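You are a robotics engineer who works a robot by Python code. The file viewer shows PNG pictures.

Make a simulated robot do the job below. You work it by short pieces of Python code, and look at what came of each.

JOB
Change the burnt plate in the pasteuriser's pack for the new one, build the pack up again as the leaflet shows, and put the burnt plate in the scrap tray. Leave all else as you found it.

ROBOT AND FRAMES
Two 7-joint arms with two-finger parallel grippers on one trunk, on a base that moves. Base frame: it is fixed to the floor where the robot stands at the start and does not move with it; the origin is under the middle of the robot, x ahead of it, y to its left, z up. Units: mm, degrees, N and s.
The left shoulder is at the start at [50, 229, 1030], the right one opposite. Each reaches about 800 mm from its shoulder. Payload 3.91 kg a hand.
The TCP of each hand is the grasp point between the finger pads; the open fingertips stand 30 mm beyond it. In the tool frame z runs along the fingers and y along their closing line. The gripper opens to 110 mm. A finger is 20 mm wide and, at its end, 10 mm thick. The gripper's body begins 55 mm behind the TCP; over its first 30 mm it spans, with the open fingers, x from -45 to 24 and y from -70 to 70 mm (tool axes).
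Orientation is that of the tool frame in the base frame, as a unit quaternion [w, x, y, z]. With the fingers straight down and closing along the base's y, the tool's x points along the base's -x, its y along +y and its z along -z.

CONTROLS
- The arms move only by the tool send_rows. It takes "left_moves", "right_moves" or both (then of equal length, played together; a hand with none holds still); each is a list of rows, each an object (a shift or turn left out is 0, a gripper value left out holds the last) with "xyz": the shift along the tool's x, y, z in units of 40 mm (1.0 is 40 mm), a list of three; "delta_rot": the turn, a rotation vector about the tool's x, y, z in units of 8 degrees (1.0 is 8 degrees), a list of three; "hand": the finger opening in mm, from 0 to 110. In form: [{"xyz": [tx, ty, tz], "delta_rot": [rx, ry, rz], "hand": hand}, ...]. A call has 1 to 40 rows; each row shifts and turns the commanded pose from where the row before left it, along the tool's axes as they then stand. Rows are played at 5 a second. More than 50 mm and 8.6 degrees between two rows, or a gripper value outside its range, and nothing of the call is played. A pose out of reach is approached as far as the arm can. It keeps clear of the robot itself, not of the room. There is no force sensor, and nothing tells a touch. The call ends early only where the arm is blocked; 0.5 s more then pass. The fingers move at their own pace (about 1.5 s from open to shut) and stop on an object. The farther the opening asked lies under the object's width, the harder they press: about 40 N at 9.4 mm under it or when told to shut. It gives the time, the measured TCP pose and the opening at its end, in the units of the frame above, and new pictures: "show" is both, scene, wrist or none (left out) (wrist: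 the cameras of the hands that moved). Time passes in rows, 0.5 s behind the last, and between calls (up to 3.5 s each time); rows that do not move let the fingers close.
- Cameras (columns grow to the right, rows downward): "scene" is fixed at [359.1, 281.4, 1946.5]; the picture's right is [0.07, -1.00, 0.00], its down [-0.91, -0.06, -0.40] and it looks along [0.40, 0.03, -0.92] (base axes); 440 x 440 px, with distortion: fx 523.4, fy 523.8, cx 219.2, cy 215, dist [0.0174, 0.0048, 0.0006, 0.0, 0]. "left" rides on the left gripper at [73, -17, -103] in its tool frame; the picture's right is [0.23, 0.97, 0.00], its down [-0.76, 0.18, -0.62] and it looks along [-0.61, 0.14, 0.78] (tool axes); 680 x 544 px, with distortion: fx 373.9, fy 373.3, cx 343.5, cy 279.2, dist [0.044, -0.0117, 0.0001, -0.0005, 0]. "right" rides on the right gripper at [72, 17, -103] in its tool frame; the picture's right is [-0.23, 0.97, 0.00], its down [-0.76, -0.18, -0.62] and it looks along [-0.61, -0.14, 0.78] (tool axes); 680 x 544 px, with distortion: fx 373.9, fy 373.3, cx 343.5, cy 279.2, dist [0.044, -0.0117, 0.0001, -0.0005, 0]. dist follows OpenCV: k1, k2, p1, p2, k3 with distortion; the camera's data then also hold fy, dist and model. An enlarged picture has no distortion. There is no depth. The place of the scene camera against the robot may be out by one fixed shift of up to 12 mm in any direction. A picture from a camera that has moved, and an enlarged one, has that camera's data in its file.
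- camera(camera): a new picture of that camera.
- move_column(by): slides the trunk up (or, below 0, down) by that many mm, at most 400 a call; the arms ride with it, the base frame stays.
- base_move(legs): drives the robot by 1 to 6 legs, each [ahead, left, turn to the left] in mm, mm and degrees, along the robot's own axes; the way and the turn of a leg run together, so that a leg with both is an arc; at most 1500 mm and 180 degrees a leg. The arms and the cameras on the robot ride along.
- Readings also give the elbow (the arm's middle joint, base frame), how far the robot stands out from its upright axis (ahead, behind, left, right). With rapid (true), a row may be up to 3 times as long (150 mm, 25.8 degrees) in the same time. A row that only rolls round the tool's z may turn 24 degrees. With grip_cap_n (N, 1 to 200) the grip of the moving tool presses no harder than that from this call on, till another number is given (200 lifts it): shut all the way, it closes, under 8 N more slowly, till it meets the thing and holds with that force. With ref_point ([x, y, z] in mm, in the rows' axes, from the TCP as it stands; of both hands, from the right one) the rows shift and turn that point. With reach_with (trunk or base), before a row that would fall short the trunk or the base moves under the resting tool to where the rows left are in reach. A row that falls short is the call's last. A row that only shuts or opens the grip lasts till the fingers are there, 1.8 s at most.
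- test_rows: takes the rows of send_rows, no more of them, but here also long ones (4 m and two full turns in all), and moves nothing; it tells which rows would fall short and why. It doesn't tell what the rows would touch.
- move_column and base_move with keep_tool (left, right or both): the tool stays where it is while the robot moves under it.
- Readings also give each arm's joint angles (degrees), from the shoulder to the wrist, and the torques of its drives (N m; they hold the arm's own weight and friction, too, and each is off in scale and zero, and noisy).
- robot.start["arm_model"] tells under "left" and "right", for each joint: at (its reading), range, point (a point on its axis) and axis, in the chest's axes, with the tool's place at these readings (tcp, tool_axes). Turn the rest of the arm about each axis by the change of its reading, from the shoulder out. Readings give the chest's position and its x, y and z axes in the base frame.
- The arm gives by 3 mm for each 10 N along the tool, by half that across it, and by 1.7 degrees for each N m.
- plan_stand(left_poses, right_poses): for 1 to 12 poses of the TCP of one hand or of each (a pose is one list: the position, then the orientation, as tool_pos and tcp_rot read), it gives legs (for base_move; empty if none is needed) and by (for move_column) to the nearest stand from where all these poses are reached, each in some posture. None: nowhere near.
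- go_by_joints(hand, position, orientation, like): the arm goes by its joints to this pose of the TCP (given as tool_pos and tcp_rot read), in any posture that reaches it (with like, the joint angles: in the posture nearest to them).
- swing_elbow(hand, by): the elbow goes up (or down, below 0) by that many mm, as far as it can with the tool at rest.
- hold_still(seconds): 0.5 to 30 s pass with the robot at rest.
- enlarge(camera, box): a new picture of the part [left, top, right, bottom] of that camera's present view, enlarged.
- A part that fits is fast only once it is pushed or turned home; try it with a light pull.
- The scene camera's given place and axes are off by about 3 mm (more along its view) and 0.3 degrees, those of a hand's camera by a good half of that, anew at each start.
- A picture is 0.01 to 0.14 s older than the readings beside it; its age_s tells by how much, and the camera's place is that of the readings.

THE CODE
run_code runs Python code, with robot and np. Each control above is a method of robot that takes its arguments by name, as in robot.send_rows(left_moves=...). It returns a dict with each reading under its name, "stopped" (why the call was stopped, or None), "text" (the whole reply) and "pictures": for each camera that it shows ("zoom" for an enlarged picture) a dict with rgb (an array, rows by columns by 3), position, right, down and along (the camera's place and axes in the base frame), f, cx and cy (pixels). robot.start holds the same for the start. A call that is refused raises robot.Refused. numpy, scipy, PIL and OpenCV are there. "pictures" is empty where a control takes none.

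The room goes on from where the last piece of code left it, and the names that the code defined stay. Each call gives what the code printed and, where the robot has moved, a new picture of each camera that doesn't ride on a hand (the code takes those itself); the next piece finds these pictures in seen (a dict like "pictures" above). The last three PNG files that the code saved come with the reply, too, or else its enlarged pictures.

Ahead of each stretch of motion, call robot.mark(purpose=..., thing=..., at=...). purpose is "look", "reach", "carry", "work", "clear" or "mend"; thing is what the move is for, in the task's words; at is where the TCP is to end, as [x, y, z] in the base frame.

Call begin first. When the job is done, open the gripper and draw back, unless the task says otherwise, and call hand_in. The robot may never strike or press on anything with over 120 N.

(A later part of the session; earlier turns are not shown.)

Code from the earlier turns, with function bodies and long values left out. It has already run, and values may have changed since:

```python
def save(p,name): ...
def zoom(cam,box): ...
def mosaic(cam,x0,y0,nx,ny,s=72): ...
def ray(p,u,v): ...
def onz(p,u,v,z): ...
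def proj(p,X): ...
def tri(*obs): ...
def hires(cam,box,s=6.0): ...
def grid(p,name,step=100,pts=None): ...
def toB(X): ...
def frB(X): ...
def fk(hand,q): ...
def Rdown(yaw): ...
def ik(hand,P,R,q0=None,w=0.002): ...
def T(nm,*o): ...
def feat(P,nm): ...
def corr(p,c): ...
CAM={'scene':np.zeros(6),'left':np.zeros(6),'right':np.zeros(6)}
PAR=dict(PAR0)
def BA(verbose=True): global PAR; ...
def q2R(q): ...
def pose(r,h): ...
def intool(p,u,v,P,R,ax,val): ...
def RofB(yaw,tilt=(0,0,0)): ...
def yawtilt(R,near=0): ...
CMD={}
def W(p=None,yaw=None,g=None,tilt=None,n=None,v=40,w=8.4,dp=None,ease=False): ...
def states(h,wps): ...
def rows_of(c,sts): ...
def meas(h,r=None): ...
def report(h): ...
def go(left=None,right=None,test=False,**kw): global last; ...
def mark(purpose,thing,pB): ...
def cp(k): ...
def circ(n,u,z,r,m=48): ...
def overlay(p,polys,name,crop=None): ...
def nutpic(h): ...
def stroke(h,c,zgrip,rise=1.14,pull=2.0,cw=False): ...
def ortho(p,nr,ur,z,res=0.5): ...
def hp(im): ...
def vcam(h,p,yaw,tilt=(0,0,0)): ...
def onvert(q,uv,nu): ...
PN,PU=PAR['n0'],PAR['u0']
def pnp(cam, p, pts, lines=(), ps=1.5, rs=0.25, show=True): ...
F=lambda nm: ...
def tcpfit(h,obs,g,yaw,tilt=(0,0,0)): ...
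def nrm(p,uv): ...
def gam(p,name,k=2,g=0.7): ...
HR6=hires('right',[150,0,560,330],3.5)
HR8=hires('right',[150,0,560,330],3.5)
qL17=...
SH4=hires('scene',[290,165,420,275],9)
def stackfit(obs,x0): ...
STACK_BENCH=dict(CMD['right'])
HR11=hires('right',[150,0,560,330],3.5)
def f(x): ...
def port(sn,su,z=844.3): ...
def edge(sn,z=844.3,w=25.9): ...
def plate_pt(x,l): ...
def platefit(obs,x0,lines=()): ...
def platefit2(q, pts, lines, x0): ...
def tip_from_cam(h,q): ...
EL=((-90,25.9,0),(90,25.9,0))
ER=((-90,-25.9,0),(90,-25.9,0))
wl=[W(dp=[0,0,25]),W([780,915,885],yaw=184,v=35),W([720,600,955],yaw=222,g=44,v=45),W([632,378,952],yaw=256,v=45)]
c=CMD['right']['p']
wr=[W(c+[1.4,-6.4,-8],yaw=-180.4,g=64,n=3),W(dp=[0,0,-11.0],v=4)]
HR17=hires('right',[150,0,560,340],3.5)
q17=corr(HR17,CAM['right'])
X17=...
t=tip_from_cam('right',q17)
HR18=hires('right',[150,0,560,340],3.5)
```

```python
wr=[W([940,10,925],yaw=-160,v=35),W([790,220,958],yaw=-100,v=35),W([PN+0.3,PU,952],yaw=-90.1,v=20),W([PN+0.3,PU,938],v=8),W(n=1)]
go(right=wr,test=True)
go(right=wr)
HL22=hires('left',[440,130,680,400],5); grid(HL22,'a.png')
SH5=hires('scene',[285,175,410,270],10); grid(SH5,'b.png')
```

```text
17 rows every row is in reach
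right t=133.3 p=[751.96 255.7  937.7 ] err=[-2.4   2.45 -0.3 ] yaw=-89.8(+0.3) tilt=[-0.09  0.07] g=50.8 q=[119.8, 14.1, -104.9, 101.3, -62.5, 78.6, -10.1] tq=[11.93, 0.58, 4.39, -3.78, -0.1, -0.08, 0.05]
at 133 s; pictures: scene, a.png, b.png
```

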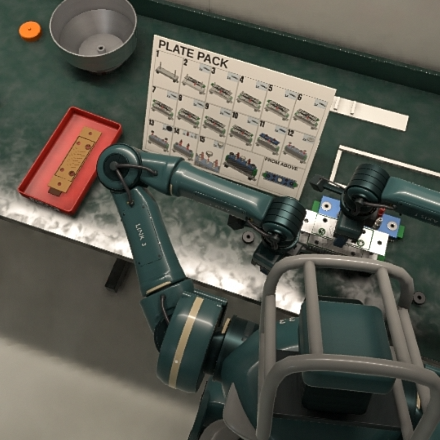

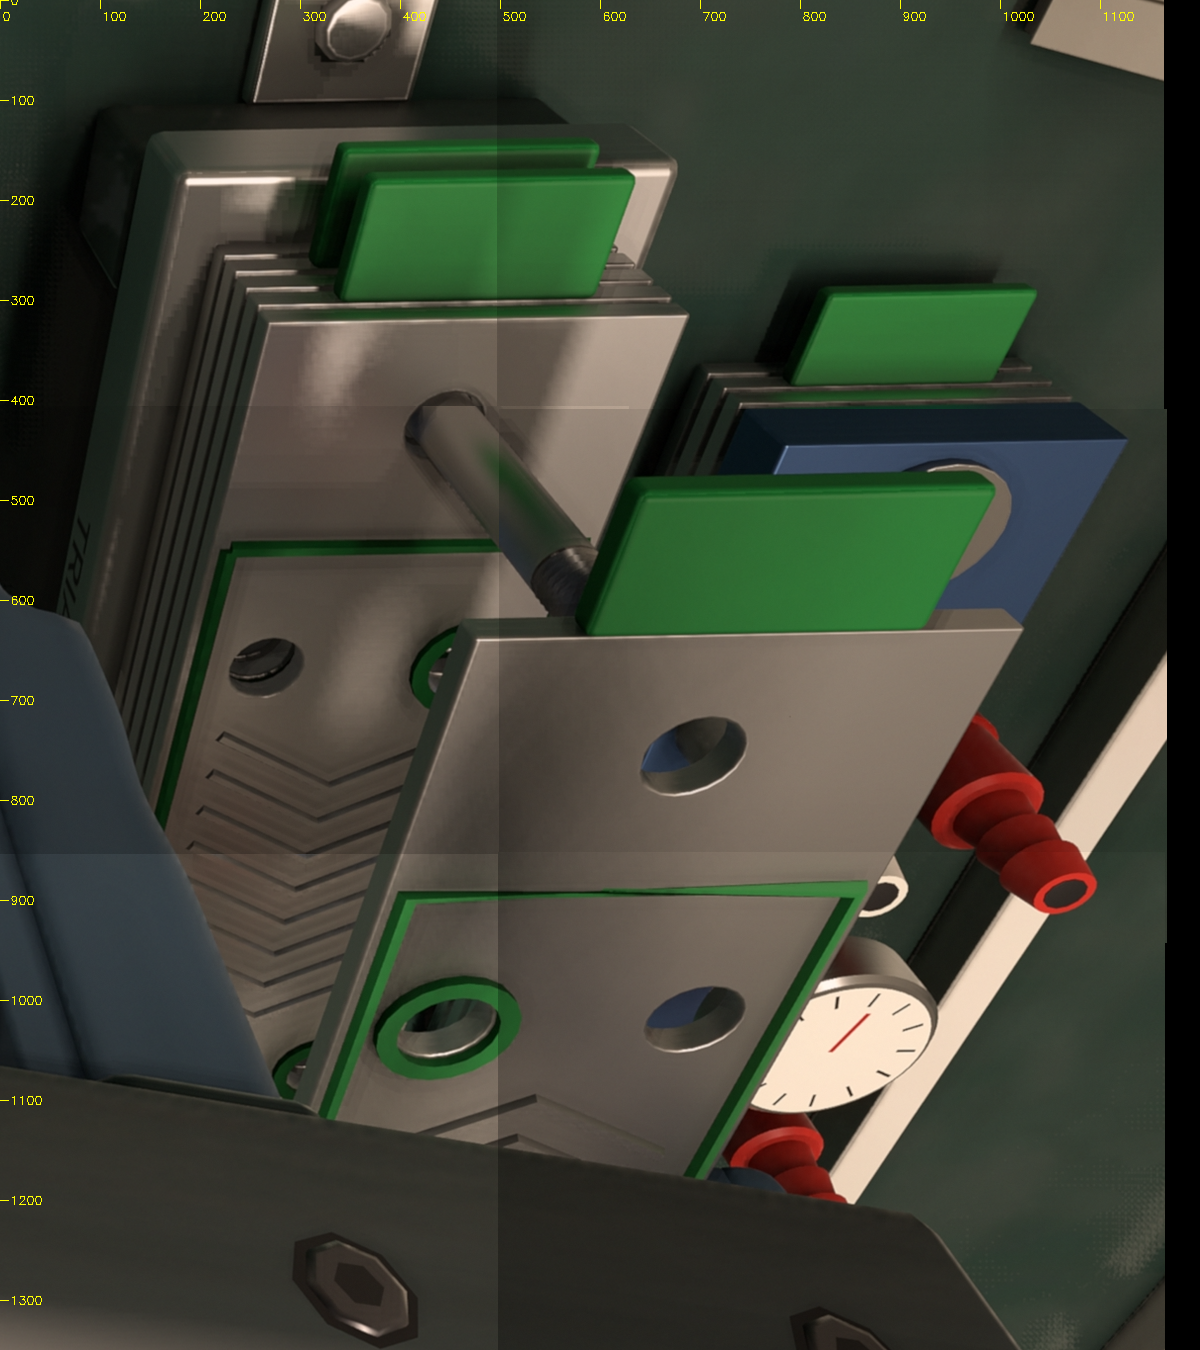

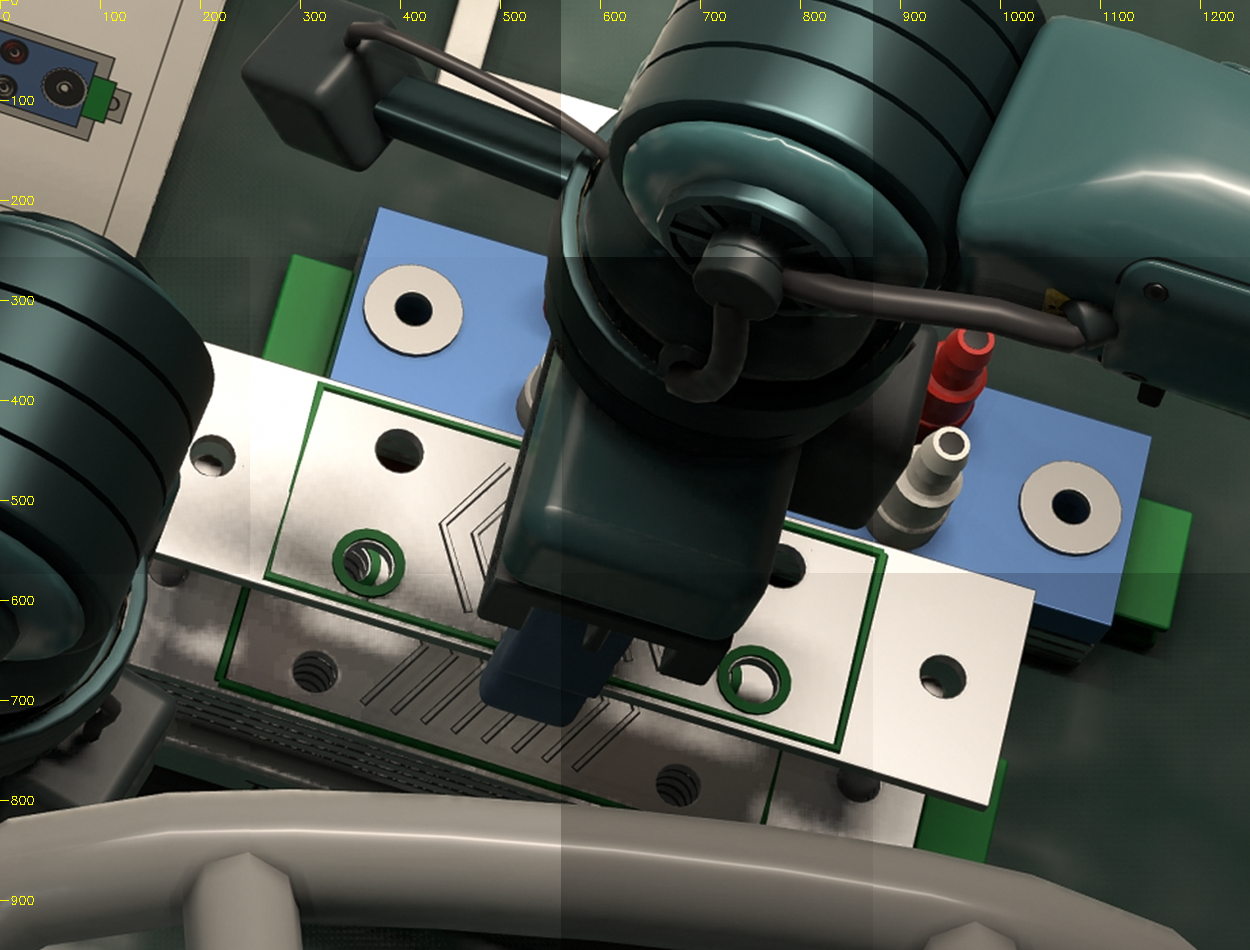

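```python
def pk(sn,su,k): return np.array([PN+25.8*sn,PU+94.8*su,819.1+5.02*(k-1)])
qL22=pnp('left',HL22,[(F('base_NL'),(187,177)),(F('base_FL'),(672,164)),(pk(-1,1,1),(225,257)),(pk(-1,1,3),(247,290)),(pk(-1,1,5),(271,324)),(pk(1,1,5),(688,315)),(np.array([PN-14,PU+42,839.2]),(266,667)),(F('leaf'),(1032,42))],ps=2.5)
qS4=corr(SH4,CAM['scene']); qS5=corr(SH5,CAM['scene'])
print('rods in SH4',toB(onz(qS4,142,512,PAR['zr'])),toB(onz(qS4,791,711,PAR['zr'])),F('rod_L'),F('rod_R'))
oL=[(qL22,(95,25.8,0),(477,639)),(qL22,(95,-25.8,0),(1022,629)),(qL22,(80,0,0),(693,756)),(qL22,(42,14,1),(448,1030)),(qL22,(42,-14,0),(695,1019))]
oS=[(qS5,(80,0,0),(212,456)),(qS5,(-80,0,0),(942,677)),(qS5,(42,-14,0),(399,451)),(qS5,(42,14,1),(368,562)),(qS5,(-42,14,1),(754,678)),(qS5,(-95,-25.8,0),(1035,590)),(qS5,(-95,25.8,0),(987,804))]
x=platefit(oL,[PN,PU,906,90]); x=platefit(oS,[PN,PU,906,90]); x=platefit(oL+oS,[PN,PU,906,90]); print(x[:2]-[PN,PU],x[3]-90-PAR['yaw'])
```

```text
pnp left [ 0.08 -0.07  0.02 -0.22  0.05  0.15] res [-0.2  1.8 -0.5  4.9 -2.1 -1.8 -1.  -1.8 -0.3 -0.6  2.7  0.4  2.2 -1.
 -0.1  0. ]
rods in SH4 [754.11 333.06 896.51] [754.17 173.22 896.51] [754.03 333.28 896.51] [754.1  173.23 896.51]
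plate n,u,ztop,yaw [752.75 253.57 907.22  90.36] [-0.6  2.1  2.8  0.1 -0.8  1.6 -0.8 -2.  -0.8 -2.3]
plate n,u,ztop,yaw [753.13 253.25 906.86  90.31] [ 0.5 -0.3 -0.3 -1.6 -0.1 -0.4  0.4  0.5 -0.8  1.1 -0.  -0.7  0.4  1.5]
plate n,u,ztop,yaw [753.03 253.28 906.9   90.36] [ 0.   2.6  2.1  0.6 -0.7  1.8 -0.2 -2.4 -0.7 -2.7  0.2  0.3 -0.5 -1.6
 -0.4 -0.   0.2  1.  -0.9  1.2 -0.3 -0.9  0.4  1.4]
[-1.04  0.03] 0.3403130164076447
at 133 s; pictures: none, as the robot has not moved
```

```python
go(right=[W(dp=[1.0,0,-2],yaw=-90.45),W(dp=[0,0,-10],v=3.5)])
HL23=hires('left',[440,130,680,400],5); grid(HL23,'a.png')
SH6=hires('scene',[285,175,410,270],10); grid(SH6,'b.png')
```

```text
right t=134.4 p=[755.85 255.51 925.5 ] err=[ 0.48  2.26 -0.5 ] yaw=-90.0(+0.4) tilt=[-0.02  0.16] g=50.8 q=[118.6, 14.0, -105.9, 101.5, -63.8, 77.5, -9.8] tq=[11.94, 0.54, 4.4, -3.75, -0.27, -0.09, -0.09]
at 134 s; pictures: scene, a.png, b.png
```

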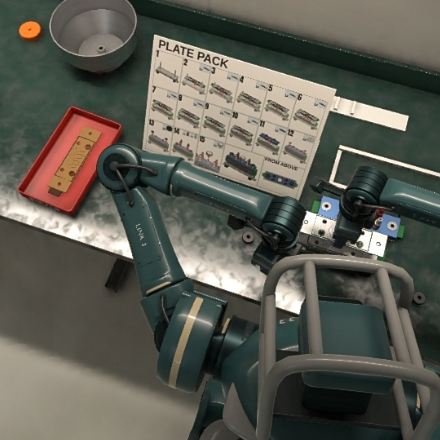

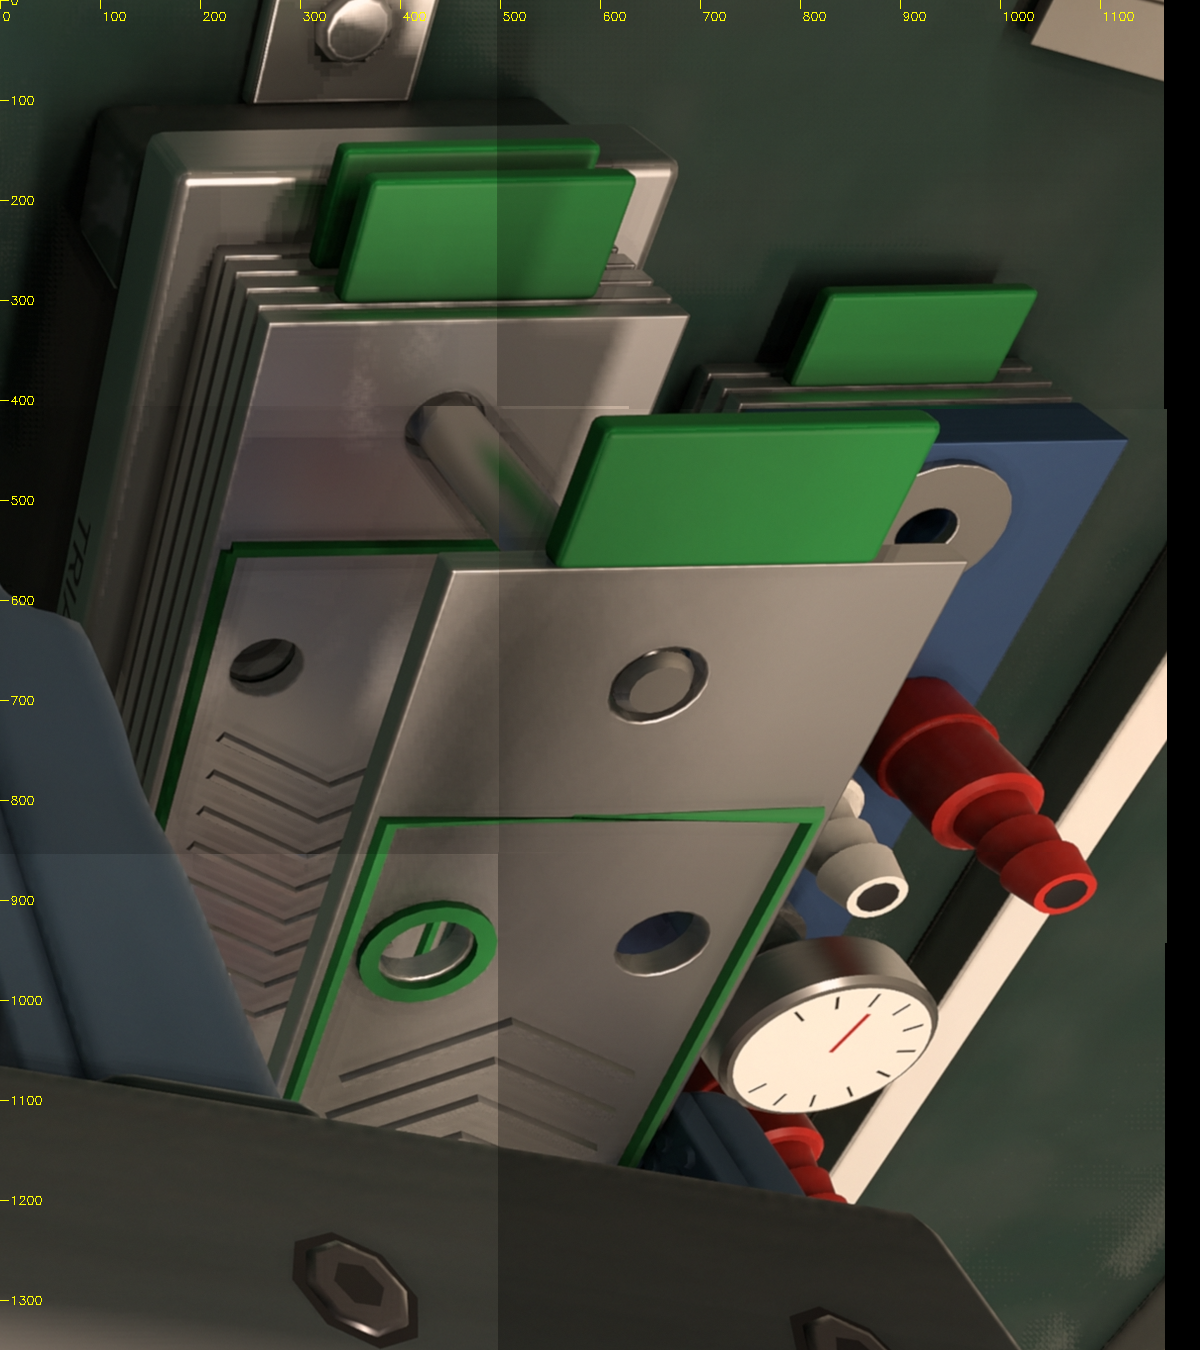

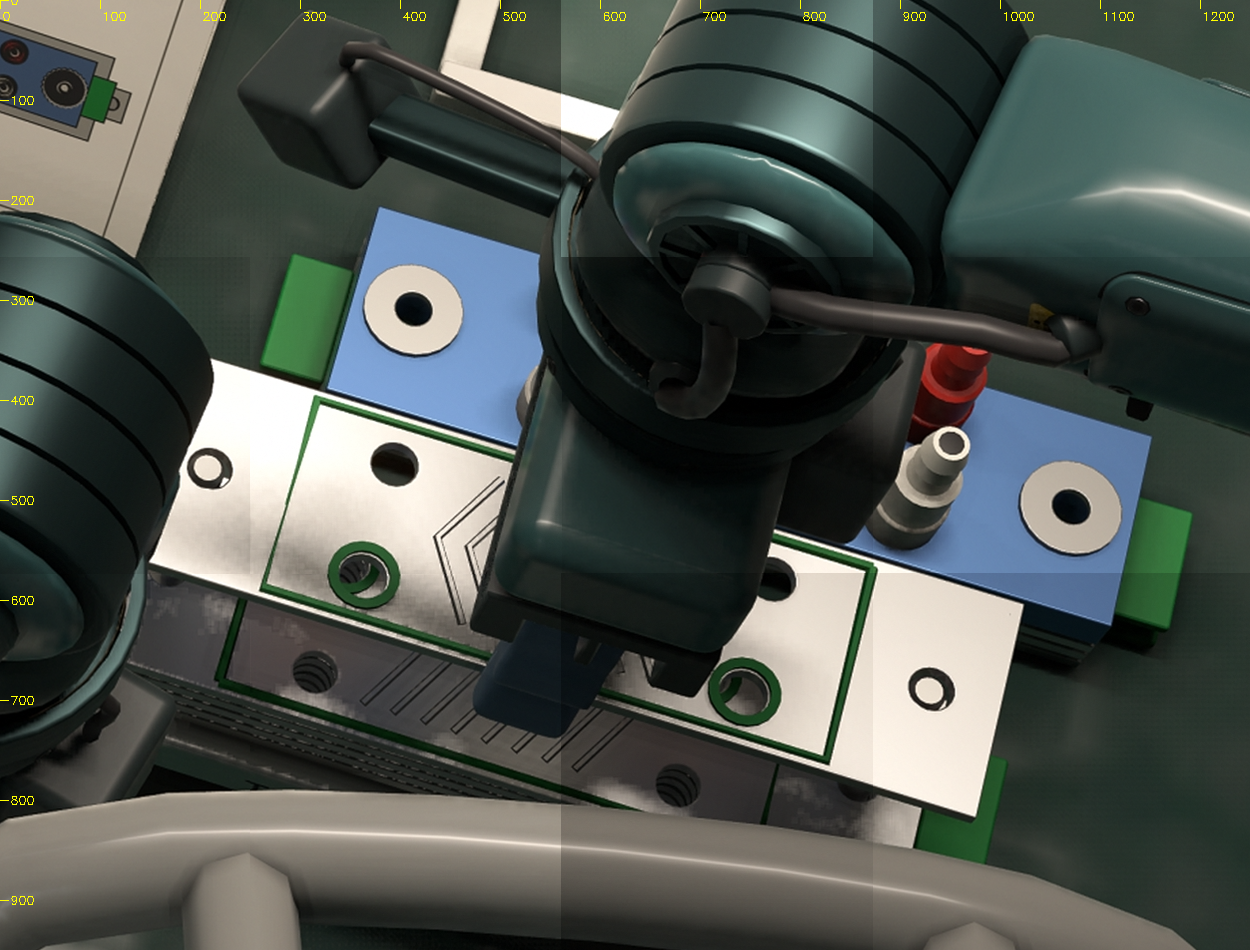

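```python
go(right=[W(dp=[0,0.3,-44],v=9),W(dp=[0,0,-7.6],v=2.6),W(n=1)])
HL24=hires('left',[440,130,680,400],5); grid(HL24,'a.png')
HR19=hires('right',[150,0,560,340],3.5); grid(HR19,'b.png')
```

```text
right t=136.3 p=[755.24 255.87 874.2 ] err=[-0.13  2.31 -0.2 ] yaw=-89.9(+0.5) tilt=[0.14 0.18] g=50.8 q=[114.8, 13.0, -110.3, 103.4, -68.6, 71.6, -7.9] tq=[10.29, 0.74, 3.74, -3.3, -0.06, -0.03, -0.01]
at 136 s; pictures: scene, a.png, b.png
```

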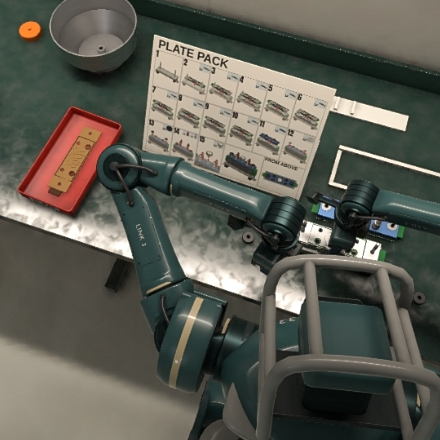

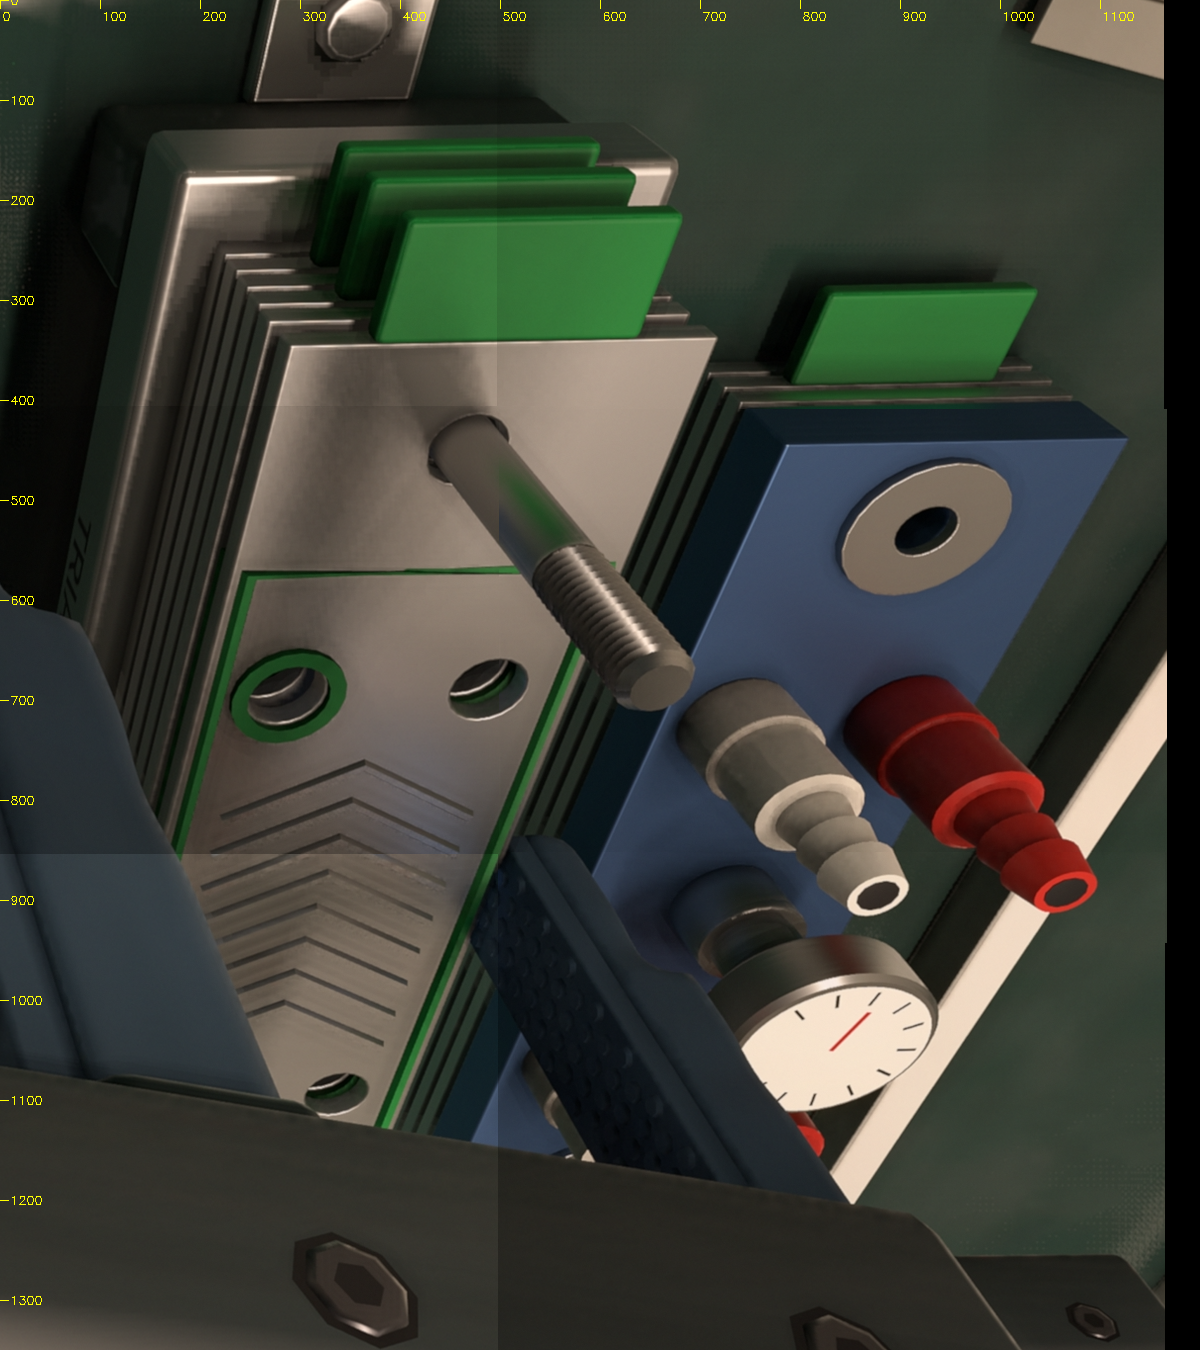

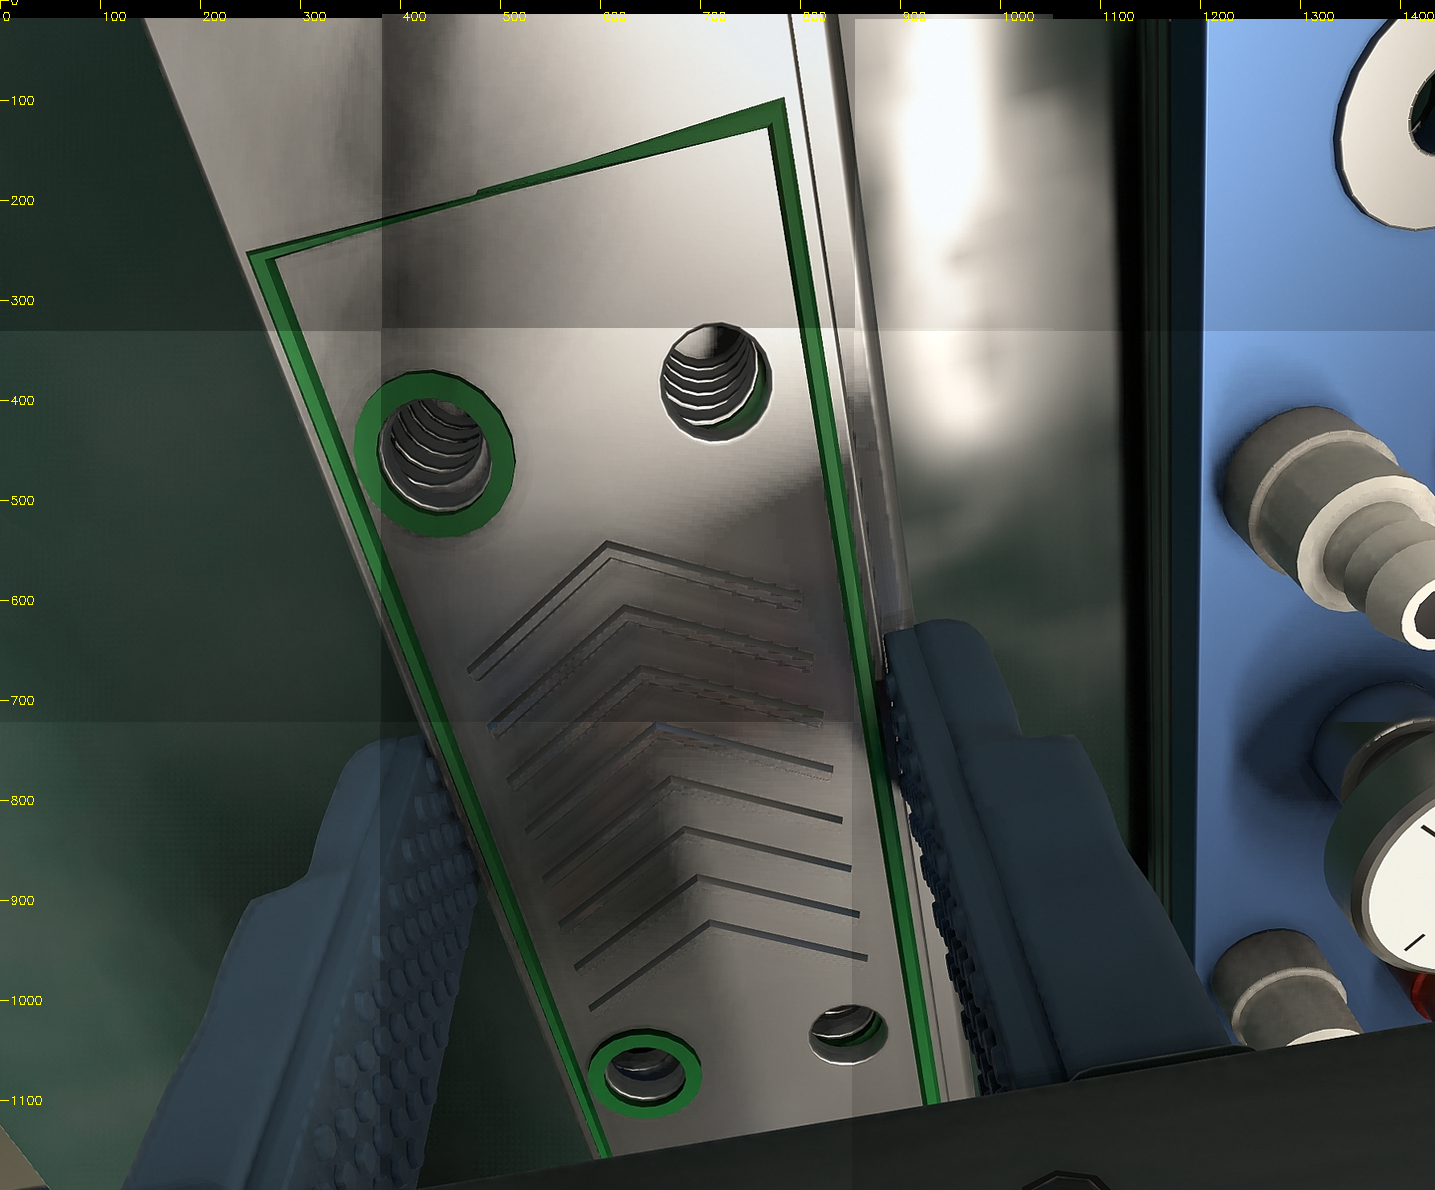

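```python
PLATE_SEAT=dict(CMD['right'])
mark('clear','new plate',[PN,PU,905])
go(right=[W(g=64),W(n=1)])
sb=STACK_BENCH['p']
mark('reach','cover and three plates',sb)
go(right=[W(dp=[0,0,16]),W([775,246,910],v=25),W([840,220,905],yaw=-90,v=30),W(sb+[0,0,65],v=30),W(sb+[0,0,12],v=20),W(sb+[0,0,2],v=5),W(n=1)])
HL25=hires('left',[440,130,680,400],5); grid(HL25,'a.png')
HR20=hires('right',[150,0,560,330],3.5); grid(HR20,'b.png')
```

```text
right t=137.1 p=[755.02 254.77 874.1 ] err=[-0.35  1.21 -0.3 ] yaw=-89.9(+0.5) tilt=[0.14 0.18] g=64.2 q=[114.7, 13.0, -110.4, 103.5, -68.7, 71.5, -7.9] tq=[12.14, 0.37, 4.45, -3.08, -0.02, -0.05, 0.0]
right t=140.1 p=[853.24 217.42 811.2 ] err=[ 0.24  2.42 -1.8 ] yaw=-89.9(+0.1) tilt=[0.14 0.18] g=64.2 q=[104.4, 13.9, -115.0, 85.0, -73.1, 70.5, -25.4] tq=[13.63, 0.33, 4.1, -2.19, -0.05, -0.09, 0.02]
at 140 s; pictures: scene, a.png, b.png
```

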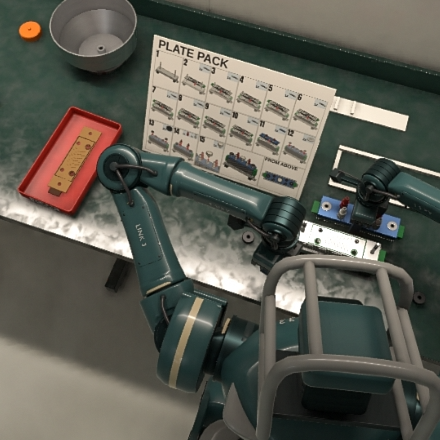

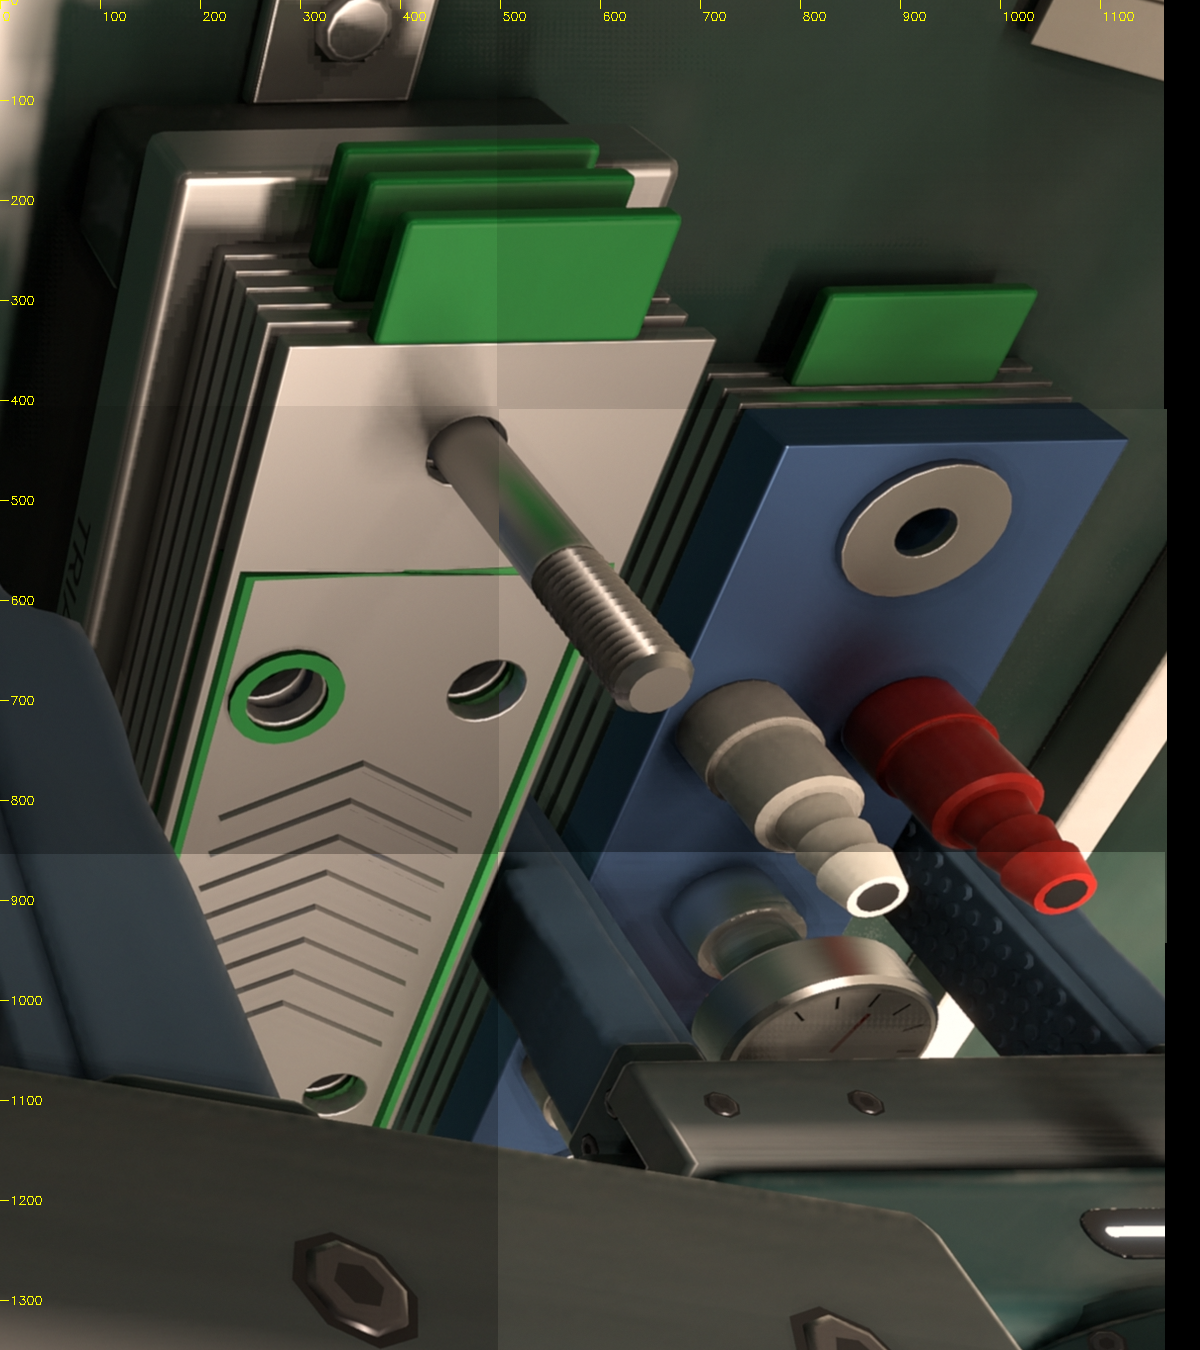

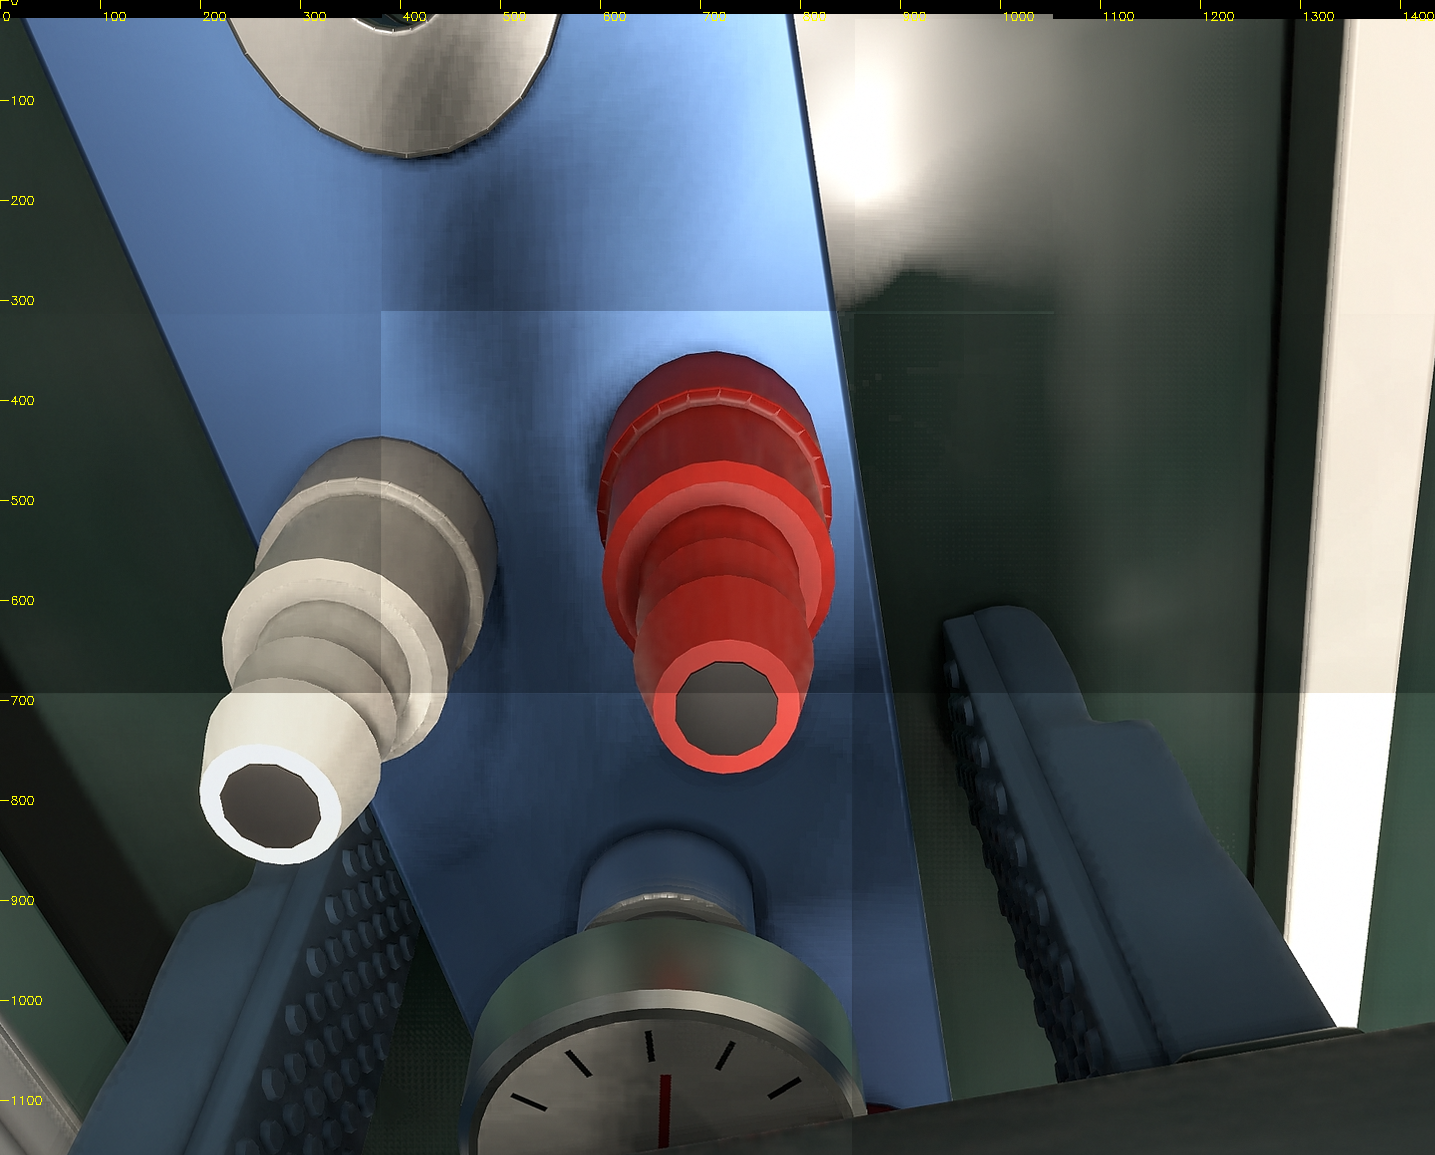

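```python
def relpose(HH,w,r,l1,l2,r1,r2):
    # hand against the stack, from the two left nipples and the cover's long edges, in the pack's model frame
    p=dict(HH); v=vcam('right',[PN,PU,880],-90); p.update({k:v[k] for k in ('position','right','down','along')})
    q=pnp('right',p,[(F('nip_NL'),w),(F('nip_FL'),r)],[(F('cov_NL'),F('cov_NR'),l1),(F('cov_NL'),F('cov_NR'),l2),(F('cov_FL'),F('cov_FR'),r1),(F('cov_FL'),F('cov_FR'),r2)],ps=4,rs=0.1,show=False)
    return tip_from_cam('right',q)
print('HR6',relpose(HR6,(270,804),(747,705),(36,30),(255,540),(814,30),(957,1080)))
print('HR8',relpose(HR8,(285,821),(751,723),(37,30),(268,560),(810,30),(956,1080)))
print('HR11',relpose(HR11,(291,826),(760,727),(47,30),(274,560),(819,30),(962,1080)))
print('HR20',relpose(HR20,(270,805),(727,708),(31,30),(258,545),(790,30),(948,1080)))
SH7=hires('scene',[285,175,410,270],10); grid(SH7,'b.png')
```

```text
HR6 (array([753.95, 254.63, 845.66]), np.float64(-89.92747901067884), array([ 0.13, -0.03,  0.  ]))
HR8 (array([754.05, 256.28, 846.61]), np.float64(-90.01240047103676), array([ 0.11, -0.1 ,  0.  ]))
HR11 (array([753.44, 256.5 , 846.22]), np.float64(-89.98686926229941), array([ 0.15,  0.03, -0.  ]))
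HR20 (array([755.08, 255.98, 848.38]), np.float64(-90.08979870927084), array([ 0.13,  0.02, -0.  ]))
at 140 s; pictures: b.png
```

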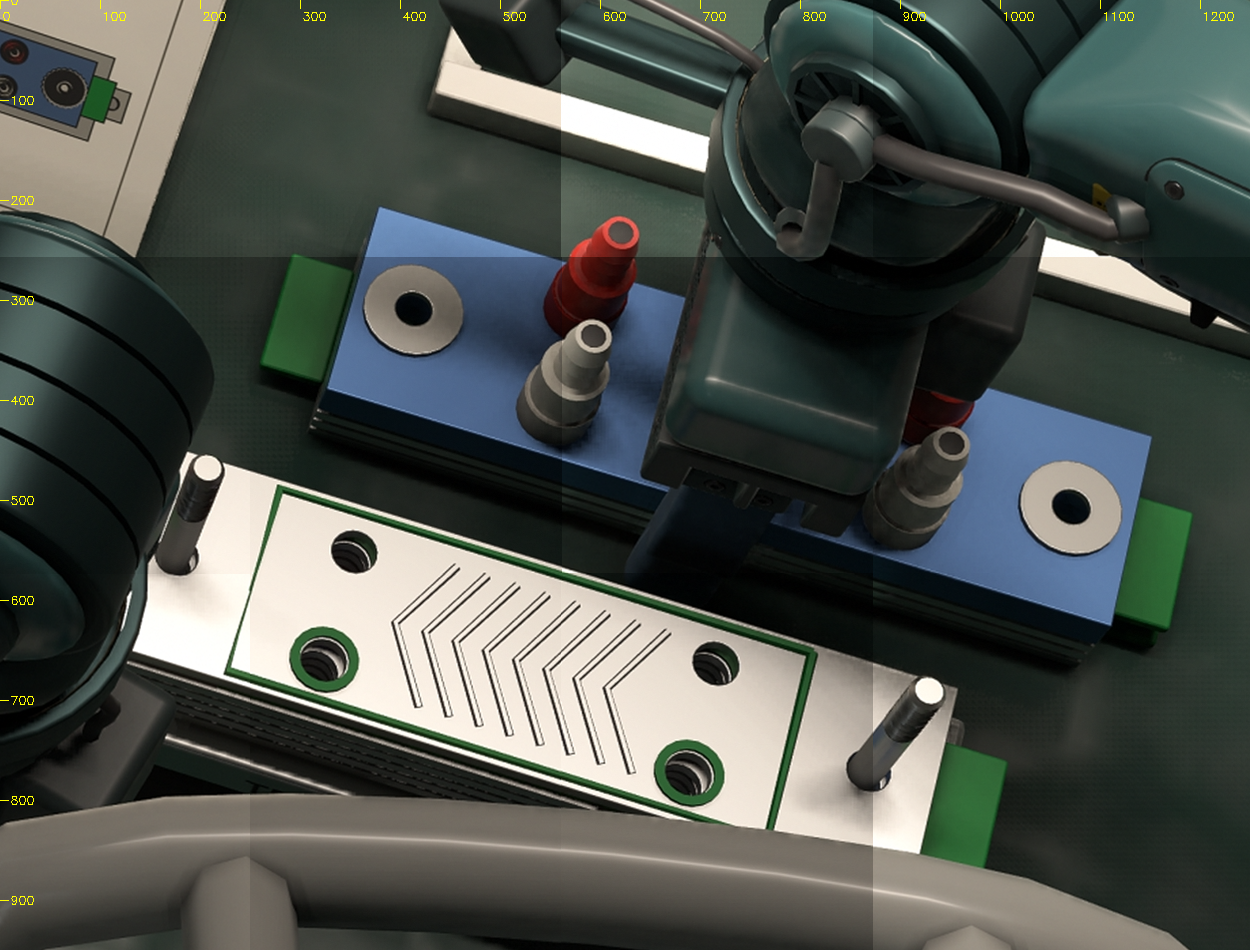

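```python
qL25=pnp('left',HL25,[(F('base_NL'),(186,177)),(F('base_FL'),(672,165)),(pk(-1,1,1),(224,257)),(pk(-1,1,3),(246,291)),(pk(-1,1,5),(269,324)),(pk(1,1,5),(686,316)),(F('rod_L'),(658,687)),(F('leaf'),(1032,42))],ps=2.5)
qS7=corr(SH7,CAM['scene'])
oL=[(qL25,(95,25.8,0),(290,348)),(qL25,(95,-25.8,0),(715,339)),(qL25,(42,14,1),(286,697)),(qL25,(42,-14,0),(486,690)),(qL25,(-42,-14,0),(335,1094))]
oS=[(qS7,(42,-14,0),(354,552)),(qS7,(42,14,1),(324,659)),(qS7,(-42,14,1),(689,773)),(qS7,(-42,-14,0),(716,664)),(qS7,(-95,-25.8,0),(957,689))]
x=platefit(oL+oS,[PN,PU,845,90]); print(x[:2]-[PN,PU])
# the burnt plate, measured the same way before
qS4=corr(SH4,CAM['scene'])
x=platefit([(qL17,(95,25.8,0),(315,238)),(qL17,(95,-25.8,0),(738,231)),(qL17,(42,14,1),(309,585)),(qL17,(42,-14,0),(508,578)),(qL17,(-42,-14,0),(352,981)),(qS4,(42,-14,0),(271,589)),(qS4,(42,14,1),(243,685)),(qS4,(-42,14,1),(573,787)),(qS4,(-42,-14,0),(597,689)),(qS4,(-95,-25.8,0),(814,710))],[PN,PU,845,90]); print(x[:2]-[PN,PU])
```

```text
pnp left [ 0.9   1.52 -1.08  0.13 -0.23  0.23] res [ 0.6  2.7 -1.6  3.4 -1.1 -1.3 -0.2 -2.9  1.3 -1.3  3.8 -2.4 -0.9  2.7
 -0.7 -0.2]
plate n,u,ztop,yaw [754.4  252.47 844.88  89.87] [-1.4 -0.7  0.4  0.1  1.3  0.9  1.2  0.3  1.8 -0.6  0.   0.7 -0.4  1.
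 -0.5  1.3 -0.4  0.9  1.1  1.1]
[ 0.34 -0.79]
plate n,u,ztop,yaw [754.05 252.88 844.15  89.98] [-0.1 -0.7 -0.4 -1.1  1.   1.1  0.2  1.   2.9 -0.1 -0.   0.5  0.8  1.1
 -0.8  1.3 -0.6  0.9  0.5  2.1]
[-0.01 -0.38]
at 140 s; pictures: none, as the robot has not moved
```

```python
go(right=[W(dp=[-0.9,0,-2.2]),W(n=1),W(g=0)])
HR21=hires('right',[150,0,560,330],3.5)
REGRIP=dict(CMD['right'])
mark('carry','cover and three plates',[PN,PU,881])
go(right=[W(dp=[0,0,8],v=4),W(dp=[0,0,12],v=12)])
HR22=hires('right',[150,0,560,330],3.5); grid(HR22,'b.png')
HL26=hires('left',[540,150,680,330],6); gam(HL26,'a.png',1,0.8)
```

```text
right t=141.6 p=[852.97 217.65 810.6 ] err=[ 0.87  2.65 -0.2 ] yaw=-89.6(+0.4) tilt=[0.07 0.09] g=51.7 q=[104.3, 14.0, -115.1, 85.3, -73.4, 70.4, -25.6] tq=[13.5, 0.09, 4.26, -2.86, 0.08, 0.01, -0.05]
right t=142.6 p=[851.32 218.03 829.7 ] err=[-0.78  3.03 -1.1 ] yaw=-89.5(+0.5) tilt=[0.07 0.09] g=51.7 q=[106.0, 14.5, -113.8, 85.7, -72.2, 72.2, -25.8] tq=[15.81, 0.02, 5.53, -3.8, 0.08, 0.04, 0.0]
at 143 s; pictures: scene, b.png, a.png
```

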